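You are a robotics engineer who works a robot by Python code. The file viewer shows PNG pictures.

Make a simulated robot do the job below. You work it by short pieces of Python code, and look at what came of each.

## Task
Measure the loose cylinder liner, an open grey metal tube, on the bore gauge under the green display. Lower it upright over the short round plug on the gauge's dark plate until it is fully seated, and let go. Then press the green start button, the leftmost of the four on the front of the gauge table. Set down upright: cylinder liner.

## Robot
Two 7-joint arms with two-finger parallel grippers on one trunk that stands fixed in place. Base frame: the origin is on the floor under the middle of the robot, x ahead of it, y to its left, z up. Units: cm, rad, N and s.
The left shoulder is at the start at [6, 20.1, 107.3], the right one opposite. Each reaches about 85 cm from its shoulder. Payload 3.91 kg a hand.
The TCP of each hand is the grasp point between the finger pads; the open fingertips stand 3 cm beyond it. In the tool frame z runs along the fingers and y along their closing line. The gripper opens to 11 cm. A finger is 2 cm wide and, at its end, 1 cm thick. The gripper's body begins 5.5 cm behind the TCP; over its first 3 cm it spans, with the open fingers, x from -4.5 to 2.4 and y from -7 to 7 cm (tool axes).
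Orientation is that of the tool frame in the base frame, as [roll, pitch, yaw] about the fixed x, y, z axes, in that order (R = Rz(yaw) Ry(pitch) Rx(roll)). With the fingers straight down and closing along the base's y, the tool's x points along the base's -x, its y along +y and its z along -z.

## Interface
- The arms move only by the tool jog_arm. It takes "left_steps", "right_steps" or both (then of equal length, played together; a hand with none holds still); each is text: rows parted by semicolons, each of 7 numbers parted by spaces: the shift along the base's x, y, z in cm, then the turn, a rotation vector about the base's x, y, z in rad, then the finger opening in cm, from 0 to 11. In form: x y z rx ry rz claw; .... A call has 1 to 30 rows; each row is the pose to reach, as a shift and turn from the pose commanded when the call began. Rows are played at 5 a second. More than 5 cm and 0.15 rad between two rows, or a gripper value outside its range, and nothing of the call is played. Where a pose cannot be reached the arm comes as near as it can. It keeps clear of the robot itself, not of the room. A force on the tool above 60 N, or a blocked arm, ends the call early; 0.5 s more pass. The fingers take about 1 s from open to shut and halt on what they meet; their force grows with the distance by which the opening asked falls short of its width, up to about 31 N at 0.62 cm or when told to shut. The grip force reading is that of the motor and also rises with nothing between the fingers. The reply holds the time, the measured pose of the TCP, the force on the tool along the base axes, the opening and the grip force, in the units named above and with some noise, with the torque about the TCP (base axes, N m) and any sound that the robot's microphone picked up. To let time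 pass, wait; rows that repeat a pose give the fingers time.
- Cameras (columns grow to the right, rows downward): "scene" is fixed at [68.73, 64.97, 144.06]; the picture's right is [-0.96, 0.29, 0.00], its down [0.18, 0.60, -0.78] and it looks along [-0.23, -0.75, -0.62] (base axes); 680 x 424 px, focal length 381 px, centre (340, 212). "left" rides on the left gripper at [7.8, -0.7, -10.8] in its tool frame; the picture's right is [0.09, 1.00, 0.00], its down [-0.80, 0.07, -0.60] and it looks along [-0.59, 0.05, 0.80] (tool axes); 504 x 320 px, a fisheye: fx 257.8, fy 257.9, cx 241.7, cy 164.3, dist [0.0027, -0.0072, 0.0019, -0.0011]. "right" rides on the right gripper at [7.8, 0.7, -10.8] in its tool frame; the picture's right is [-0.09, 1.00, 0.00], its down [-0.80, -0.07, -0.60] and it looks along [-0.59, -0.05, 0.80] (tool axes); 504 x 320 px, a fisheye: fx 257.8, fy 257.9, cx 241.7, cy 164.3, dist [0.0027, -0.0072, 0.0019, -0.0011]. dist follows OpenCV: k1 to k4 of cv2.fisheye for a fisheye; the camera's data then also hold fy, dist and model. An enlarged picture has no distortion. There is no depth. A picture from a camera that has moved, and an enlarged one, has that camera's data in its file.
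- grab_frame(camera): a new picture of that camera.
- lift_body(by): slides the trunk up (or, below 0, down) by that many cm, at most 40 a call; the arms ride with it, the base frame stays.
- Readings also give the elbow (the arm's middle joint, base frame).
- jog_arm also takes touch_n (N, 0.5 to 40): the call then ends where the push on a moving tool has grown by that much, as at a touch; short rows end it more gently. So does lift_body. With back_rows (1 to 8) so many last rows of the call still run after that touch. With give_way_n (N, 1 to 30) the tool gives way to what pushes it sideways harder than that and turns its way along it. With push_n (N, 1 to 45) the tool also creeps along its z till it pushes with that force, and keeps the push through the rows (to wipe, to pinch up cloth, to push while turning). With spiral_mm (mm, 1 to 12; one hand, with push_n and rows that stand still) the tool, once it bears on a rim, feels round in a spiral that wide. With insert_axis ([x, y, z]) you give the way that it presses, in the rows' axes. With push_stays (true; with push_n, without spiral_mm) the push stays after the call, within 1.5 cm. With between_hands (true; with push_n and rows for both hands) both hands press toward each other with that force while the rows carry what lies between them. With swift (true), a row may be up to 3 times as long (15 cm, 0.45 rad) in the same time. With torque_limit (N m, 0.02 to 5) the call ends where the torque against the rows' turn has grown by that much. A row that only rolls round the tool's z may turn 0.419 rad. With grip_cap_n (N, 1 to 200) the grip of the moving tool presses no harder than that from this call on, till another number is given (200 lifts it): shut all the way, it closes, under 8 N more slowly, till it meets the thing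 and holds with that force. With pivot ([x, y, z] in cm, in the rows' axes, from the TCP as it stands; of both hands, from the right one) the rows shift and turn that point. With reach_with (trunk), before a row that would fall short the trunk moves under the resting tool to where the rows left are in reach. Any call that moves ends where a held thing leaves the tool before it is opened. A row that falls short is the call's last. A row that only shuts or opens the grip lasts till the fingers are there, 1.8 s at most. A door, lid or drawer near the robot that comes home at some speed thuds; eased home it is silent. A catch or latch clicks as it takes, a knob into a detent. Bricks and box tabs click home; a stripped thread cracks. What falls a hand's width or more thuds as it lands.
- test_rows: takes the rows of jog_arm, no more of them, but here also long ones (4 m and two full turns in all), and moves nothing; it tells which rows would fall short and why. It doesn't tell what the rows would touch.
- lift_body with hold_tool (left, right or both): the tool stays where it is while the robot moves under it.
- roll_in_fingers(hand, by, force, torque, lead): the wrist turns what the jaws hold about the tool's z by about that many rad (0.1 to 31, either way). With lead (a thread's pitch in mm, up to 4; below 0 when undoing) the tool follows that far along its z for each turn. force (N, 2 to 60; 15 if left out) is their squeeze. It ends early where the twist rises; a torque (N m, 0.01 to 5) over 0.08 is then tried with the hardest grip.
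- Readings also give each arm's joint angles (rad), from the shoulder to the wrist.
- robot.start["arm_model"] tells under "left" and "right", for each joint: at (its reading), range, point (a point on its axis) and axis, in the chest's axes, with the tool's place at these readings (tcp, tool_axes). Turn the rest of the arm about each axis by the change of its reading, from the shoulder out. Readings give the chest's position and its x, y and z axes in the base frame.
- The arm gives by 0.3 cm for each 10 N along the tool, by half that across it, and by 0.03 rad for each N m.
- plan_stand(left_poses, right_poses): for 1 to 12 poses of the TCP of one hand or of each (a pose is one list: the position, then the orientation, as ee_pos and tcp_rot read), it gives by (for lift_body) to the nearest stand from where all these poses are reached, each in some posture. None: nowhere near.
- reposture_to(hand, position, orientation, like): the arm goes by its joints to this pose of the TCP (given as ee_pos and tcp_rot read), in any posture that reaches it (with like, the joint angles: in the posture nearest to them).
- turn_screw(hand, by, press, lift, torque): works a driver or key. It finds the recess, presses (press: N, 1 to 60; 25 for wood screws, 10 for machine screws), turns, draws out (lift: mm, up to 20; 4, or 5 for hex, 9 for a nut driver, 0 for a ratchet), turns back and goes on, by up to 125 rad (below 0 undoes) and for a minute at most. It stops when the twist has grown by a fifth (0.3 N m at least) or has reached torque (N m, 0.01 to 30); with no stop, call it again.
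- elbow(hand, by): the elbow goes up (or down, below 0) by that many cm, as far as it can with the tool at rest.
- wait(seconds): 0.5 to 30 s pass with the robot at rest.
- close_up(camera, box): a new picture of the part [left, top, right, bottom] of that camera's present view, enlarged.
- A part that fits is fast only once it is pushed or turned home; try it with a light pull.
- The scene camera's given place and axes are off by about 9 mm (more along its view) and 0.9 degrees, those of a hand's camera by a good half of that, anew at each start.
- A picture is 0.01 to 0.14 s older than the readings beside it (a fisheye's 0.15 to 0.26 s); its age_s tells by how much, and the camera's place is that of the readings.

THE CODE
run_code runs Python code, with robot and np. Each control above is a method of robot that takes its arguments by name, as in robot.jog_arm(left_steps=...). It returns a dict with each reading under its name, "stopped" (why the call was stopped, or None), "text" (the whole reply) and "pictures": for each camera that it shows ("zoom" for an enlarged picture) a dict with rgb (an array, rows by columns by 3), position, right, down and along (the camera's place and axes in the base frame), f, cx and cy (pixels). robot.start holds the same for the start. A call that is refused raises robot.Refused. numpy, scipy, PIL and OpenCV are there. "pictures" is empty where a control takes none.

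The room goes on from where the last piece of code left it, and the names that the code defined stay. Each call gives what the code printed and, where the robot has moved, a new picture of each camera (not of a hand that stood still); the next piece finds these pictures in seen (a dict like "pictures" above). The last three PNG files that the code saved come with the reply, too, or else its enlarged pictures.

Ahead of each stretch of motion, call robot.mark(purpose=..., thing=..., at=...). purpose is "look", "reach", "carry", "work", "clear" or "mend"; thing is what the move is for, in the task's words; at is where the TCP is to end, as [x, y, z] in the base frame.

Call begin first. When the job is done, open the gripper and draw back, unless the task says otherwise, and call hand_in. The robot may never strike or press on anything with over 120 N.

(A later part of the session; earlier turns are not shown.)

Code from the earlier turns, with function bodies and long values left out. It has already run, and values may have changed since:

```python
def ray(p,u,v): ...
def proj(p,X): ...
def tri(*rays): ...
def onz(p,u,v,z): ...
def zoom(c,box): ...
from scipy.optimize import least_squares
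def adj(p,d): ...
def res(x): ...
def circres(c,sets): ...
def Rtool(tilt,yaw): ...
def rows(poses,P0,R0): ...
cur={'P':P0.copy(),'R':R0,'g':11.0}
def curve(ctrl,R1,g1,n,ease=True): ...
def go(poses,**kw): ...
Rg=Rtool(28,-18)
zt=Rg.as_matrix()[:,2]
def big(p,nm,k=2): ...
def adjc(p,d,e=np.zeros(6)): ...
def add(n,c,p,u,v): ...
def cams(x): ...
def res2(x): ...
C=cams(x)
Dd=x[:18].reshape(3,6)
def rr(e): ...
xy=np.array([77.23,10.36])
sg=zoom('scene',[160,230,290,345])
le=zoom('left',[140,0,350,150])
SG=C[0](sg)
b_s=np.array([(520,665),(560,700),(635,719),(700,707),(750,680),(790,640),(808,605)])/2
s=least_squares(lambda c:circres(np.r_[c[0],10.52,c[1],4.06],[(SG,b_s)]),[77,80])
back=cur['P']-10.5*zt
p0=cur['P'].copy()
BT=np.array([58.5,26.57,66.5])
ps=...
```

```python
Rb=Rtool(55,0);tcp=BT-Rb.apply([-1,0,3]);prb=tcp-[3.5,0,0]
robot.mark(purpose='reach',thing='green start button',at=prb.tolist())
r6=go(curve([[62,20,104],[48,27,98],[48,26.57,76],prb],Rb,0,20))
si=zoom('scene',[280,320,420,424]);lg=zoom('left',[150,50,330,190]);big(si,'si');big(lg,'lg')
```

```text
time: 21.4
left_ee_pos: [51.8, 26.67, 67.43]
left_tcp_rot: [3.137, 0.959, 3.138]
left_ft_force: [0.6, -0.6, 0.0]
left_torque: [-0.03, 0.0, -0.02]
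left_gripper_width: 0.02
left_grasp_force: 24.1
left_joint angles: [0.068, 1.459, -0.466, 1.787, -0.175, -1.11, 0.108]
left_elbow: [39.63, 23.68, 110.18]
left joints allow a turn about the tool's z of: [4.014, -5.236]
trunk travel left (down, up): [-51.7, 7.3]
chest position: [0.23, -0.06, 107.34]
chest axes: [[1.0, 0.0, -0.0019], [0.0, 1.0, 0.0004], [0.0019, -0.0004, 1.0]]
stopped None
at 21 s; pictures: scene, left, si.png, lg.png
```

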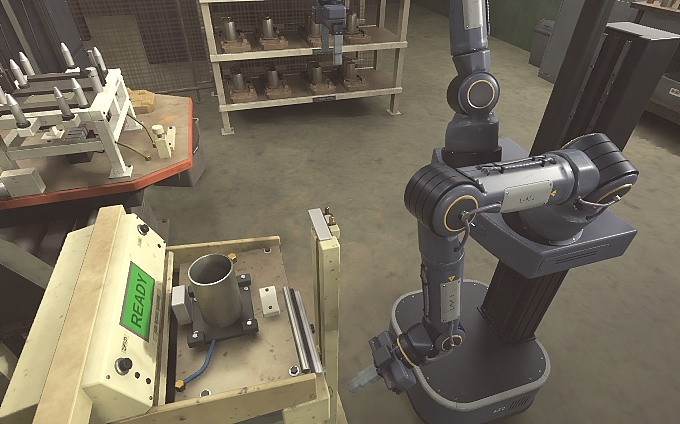

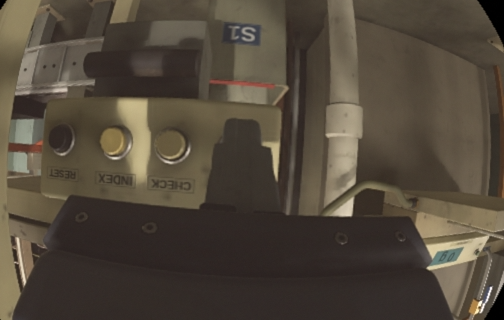

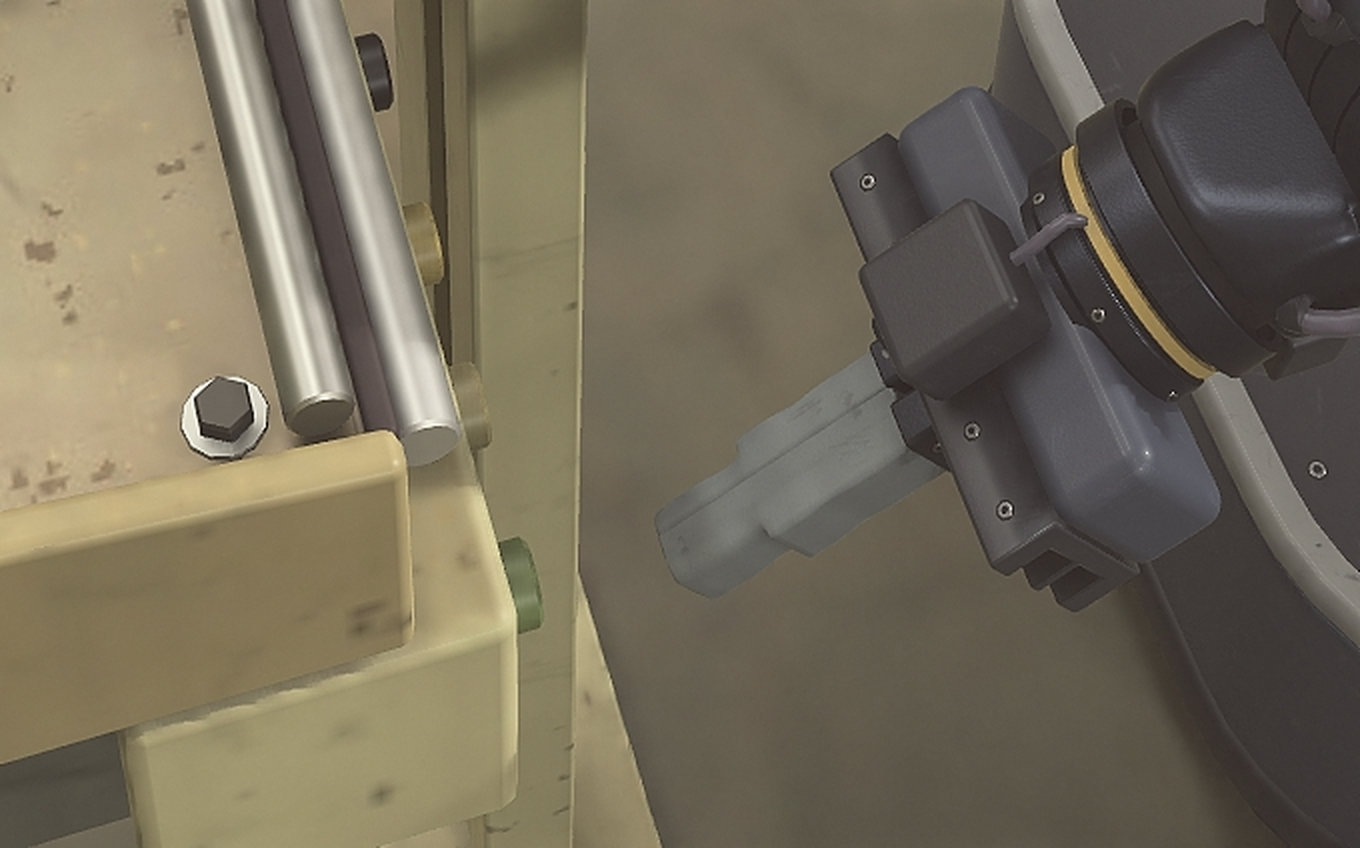

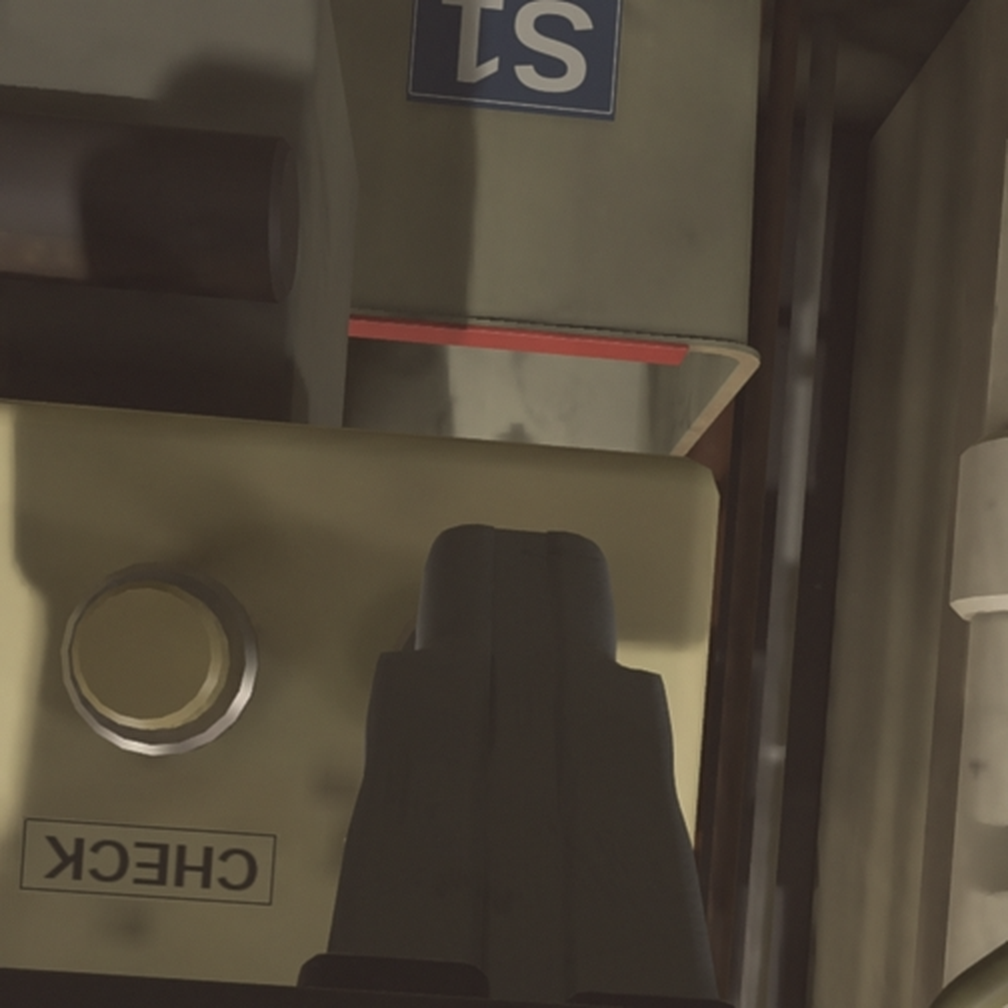

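```python
LG=adjc(lg,Dd[1]);SI=C[0](si)
ck,e=tri(ray(LG,140/2,653/2),ray(SI,486/2,404/2));print('check',ck,e)
print('green',onz(SI,534/2,583/2,ck[2]))
tip=np.array(r6['left_ee_pos'])+Rb.apply([-1,0,3]);print(tip,proj(SI,tip)*2,onz(SI,659/2,531/2,tip[2]))
```

```text
check [58.34 21.53 66.44] [0.04240985731019116, 0.04240985731020259]
green [58.43 26.6  66.44]
[54.83 26.67 66.53] [[669.56 544.84]] [54.99 26.24 66.53]
at 21 s; pictures: none, as the robot has not moved
```

```python
p0=cur['P'].copy()
robot.mark(purpose='work',thing='green start button',at=(p0+[4,0,0]).tolist())
r7=go([(p0+[d,0,0],Rb,0) for d in(1,2,2.8,3.2,3.45,3.65,3.85,4.0,4.15,4.3,4.45,4.6)],touch_n=10)
sj=zoom('scene',[280,320,420,424]);sk=zoom('scene',[90,235,270,355])
```

```text
time: 24.7
left_ee_pos: [55.54, 26.58, 67.39]
left_tcp_rot: [-3.141, 0.954, 3.14]
left_ft_force: [-3.7, 0.2, -0.2]
left_torque: [-0.03, -0.01, -0.01]
left_gripper_width: 0.02
left_grasp_force: 24.5
left_joint angles: [0.063, 1.45, -0.456, 1.679, -0.185, -0.986, 0.124]
left_elbow: [39.18, 23.72, 110.48]
left joints allow a turn about the tool's z of: [4.014, -5.236]
trunk travel left (down, up): [-51.7, 7.3]
chest position: [0.22, -0.06, 107.34]
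chest axes: [[1.0, -0.0001, -0.0017], [0.0001, 1.0, 0.0004], [0.0017, -0.0004, 1.0]]
heard: click
stopped in row 11 (left hand): the force on the tool changed by as much as was asked; the commanded pose now lies on the row's line, as far along as the tool got
stopped stopped in row 11 (left hand): the force on the tool changed by as much as was asked; the commanded pose now lies on the row's line, as far along as the tool got
at 25 s; pictures: scene, left, 047_zoom.png, 048_zoom.png
```

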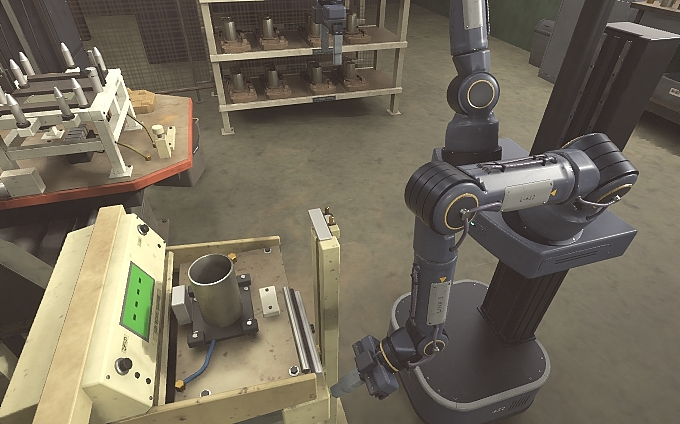

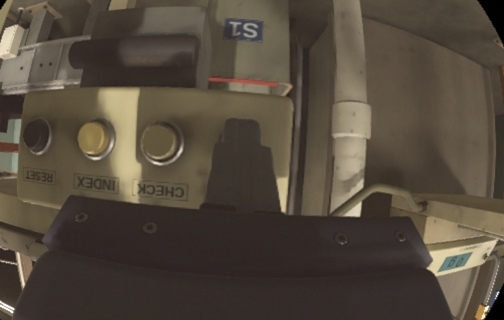

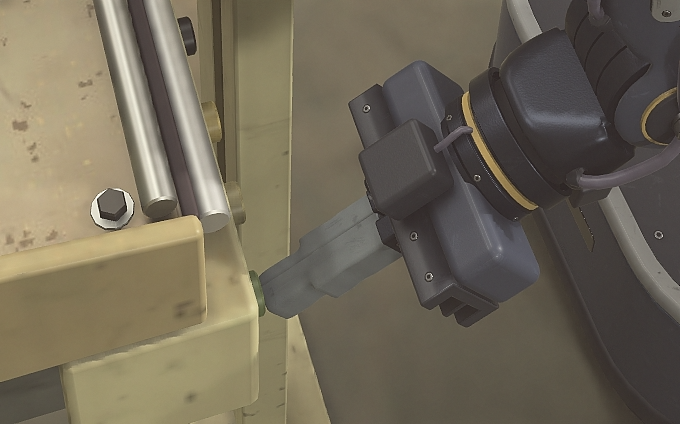

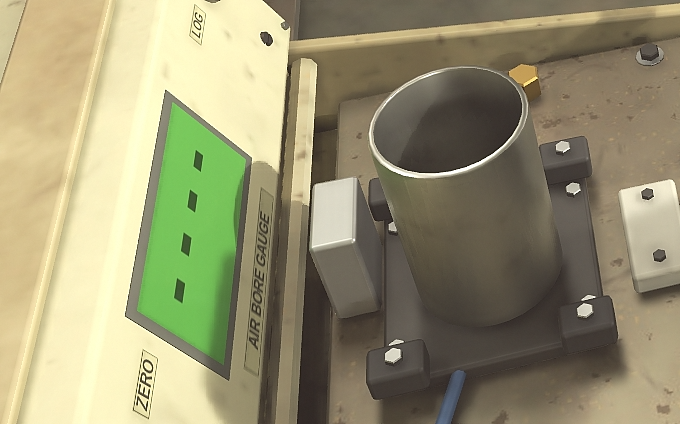

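```python
end=np.array([44,26.6,74.])
robot.mark(purpose='clear',thing='green start button',at=end.tolist())
ps=curve([cur['P']-[6,0,0],end],cur['R'],11,8)
gs=[0,0,0,2.5,5,7.5,10,11]
r8=go([(p,R,g) for (p,R,_),g in zip(ps,gs)])
sk=zoom('scene',[90,235,270,355])
```

```text
time: 26.7
left_ee_pos: [44.18, 26.86, 74.09]
left_tcp_rot: [-3.141, 0.953, 3.142]
left_ft_force: [0.1, -0.4, 0.3]
left_torque: [-0.01, 0.0, 0.03]
left_gripper_width: 10.97
left_grasp_force: 0.2
left_joint angles: [0.049, 1.309, -0.501, 2.155, -0.225, -1.33, 0.073]
left_elbow: [38.57, 24.72, 114.81]
left joints allow a turn about the tool's z of: [4.189, -5.411]
trunk travel left (down, up): [-51.7, 7.3]
chest position: [0.21, -0.06, 107.32]
chest axes: [[1.0, 0.0, -0.0017], [0.0, 1.0, 0.0003], [0.0017, -0.0003, 1.0]]
stopped None
at 27 s; pictures: scene, left, 051_zoom.png
```

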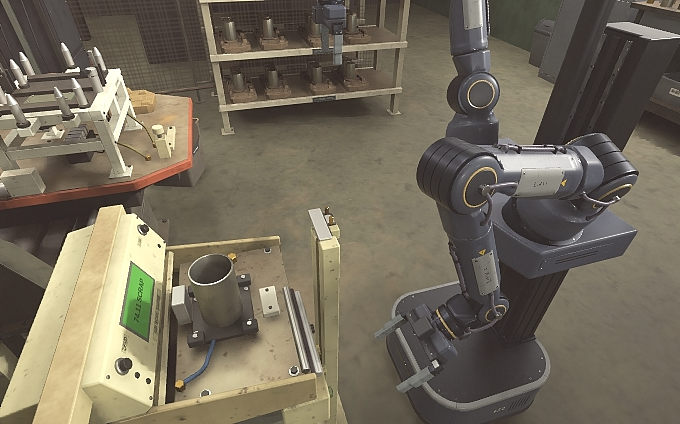

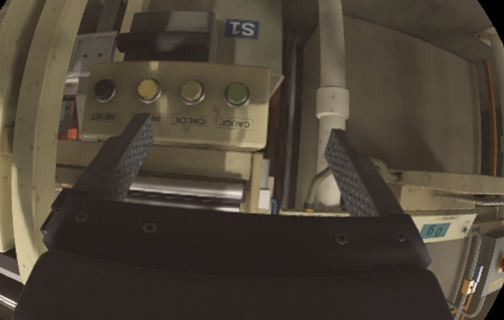

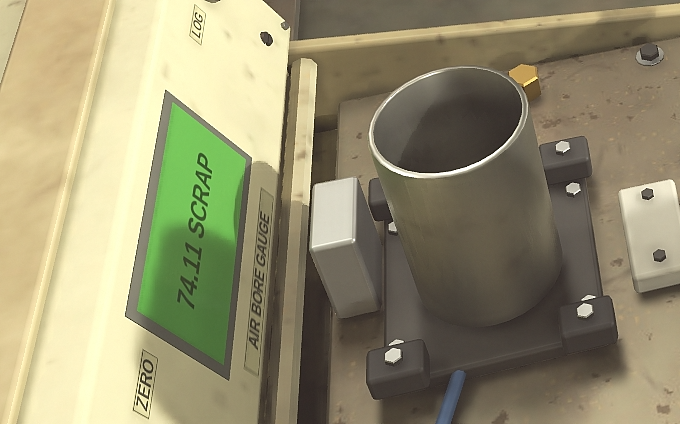

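Request:
hand_in()

```text
Handed in.
```

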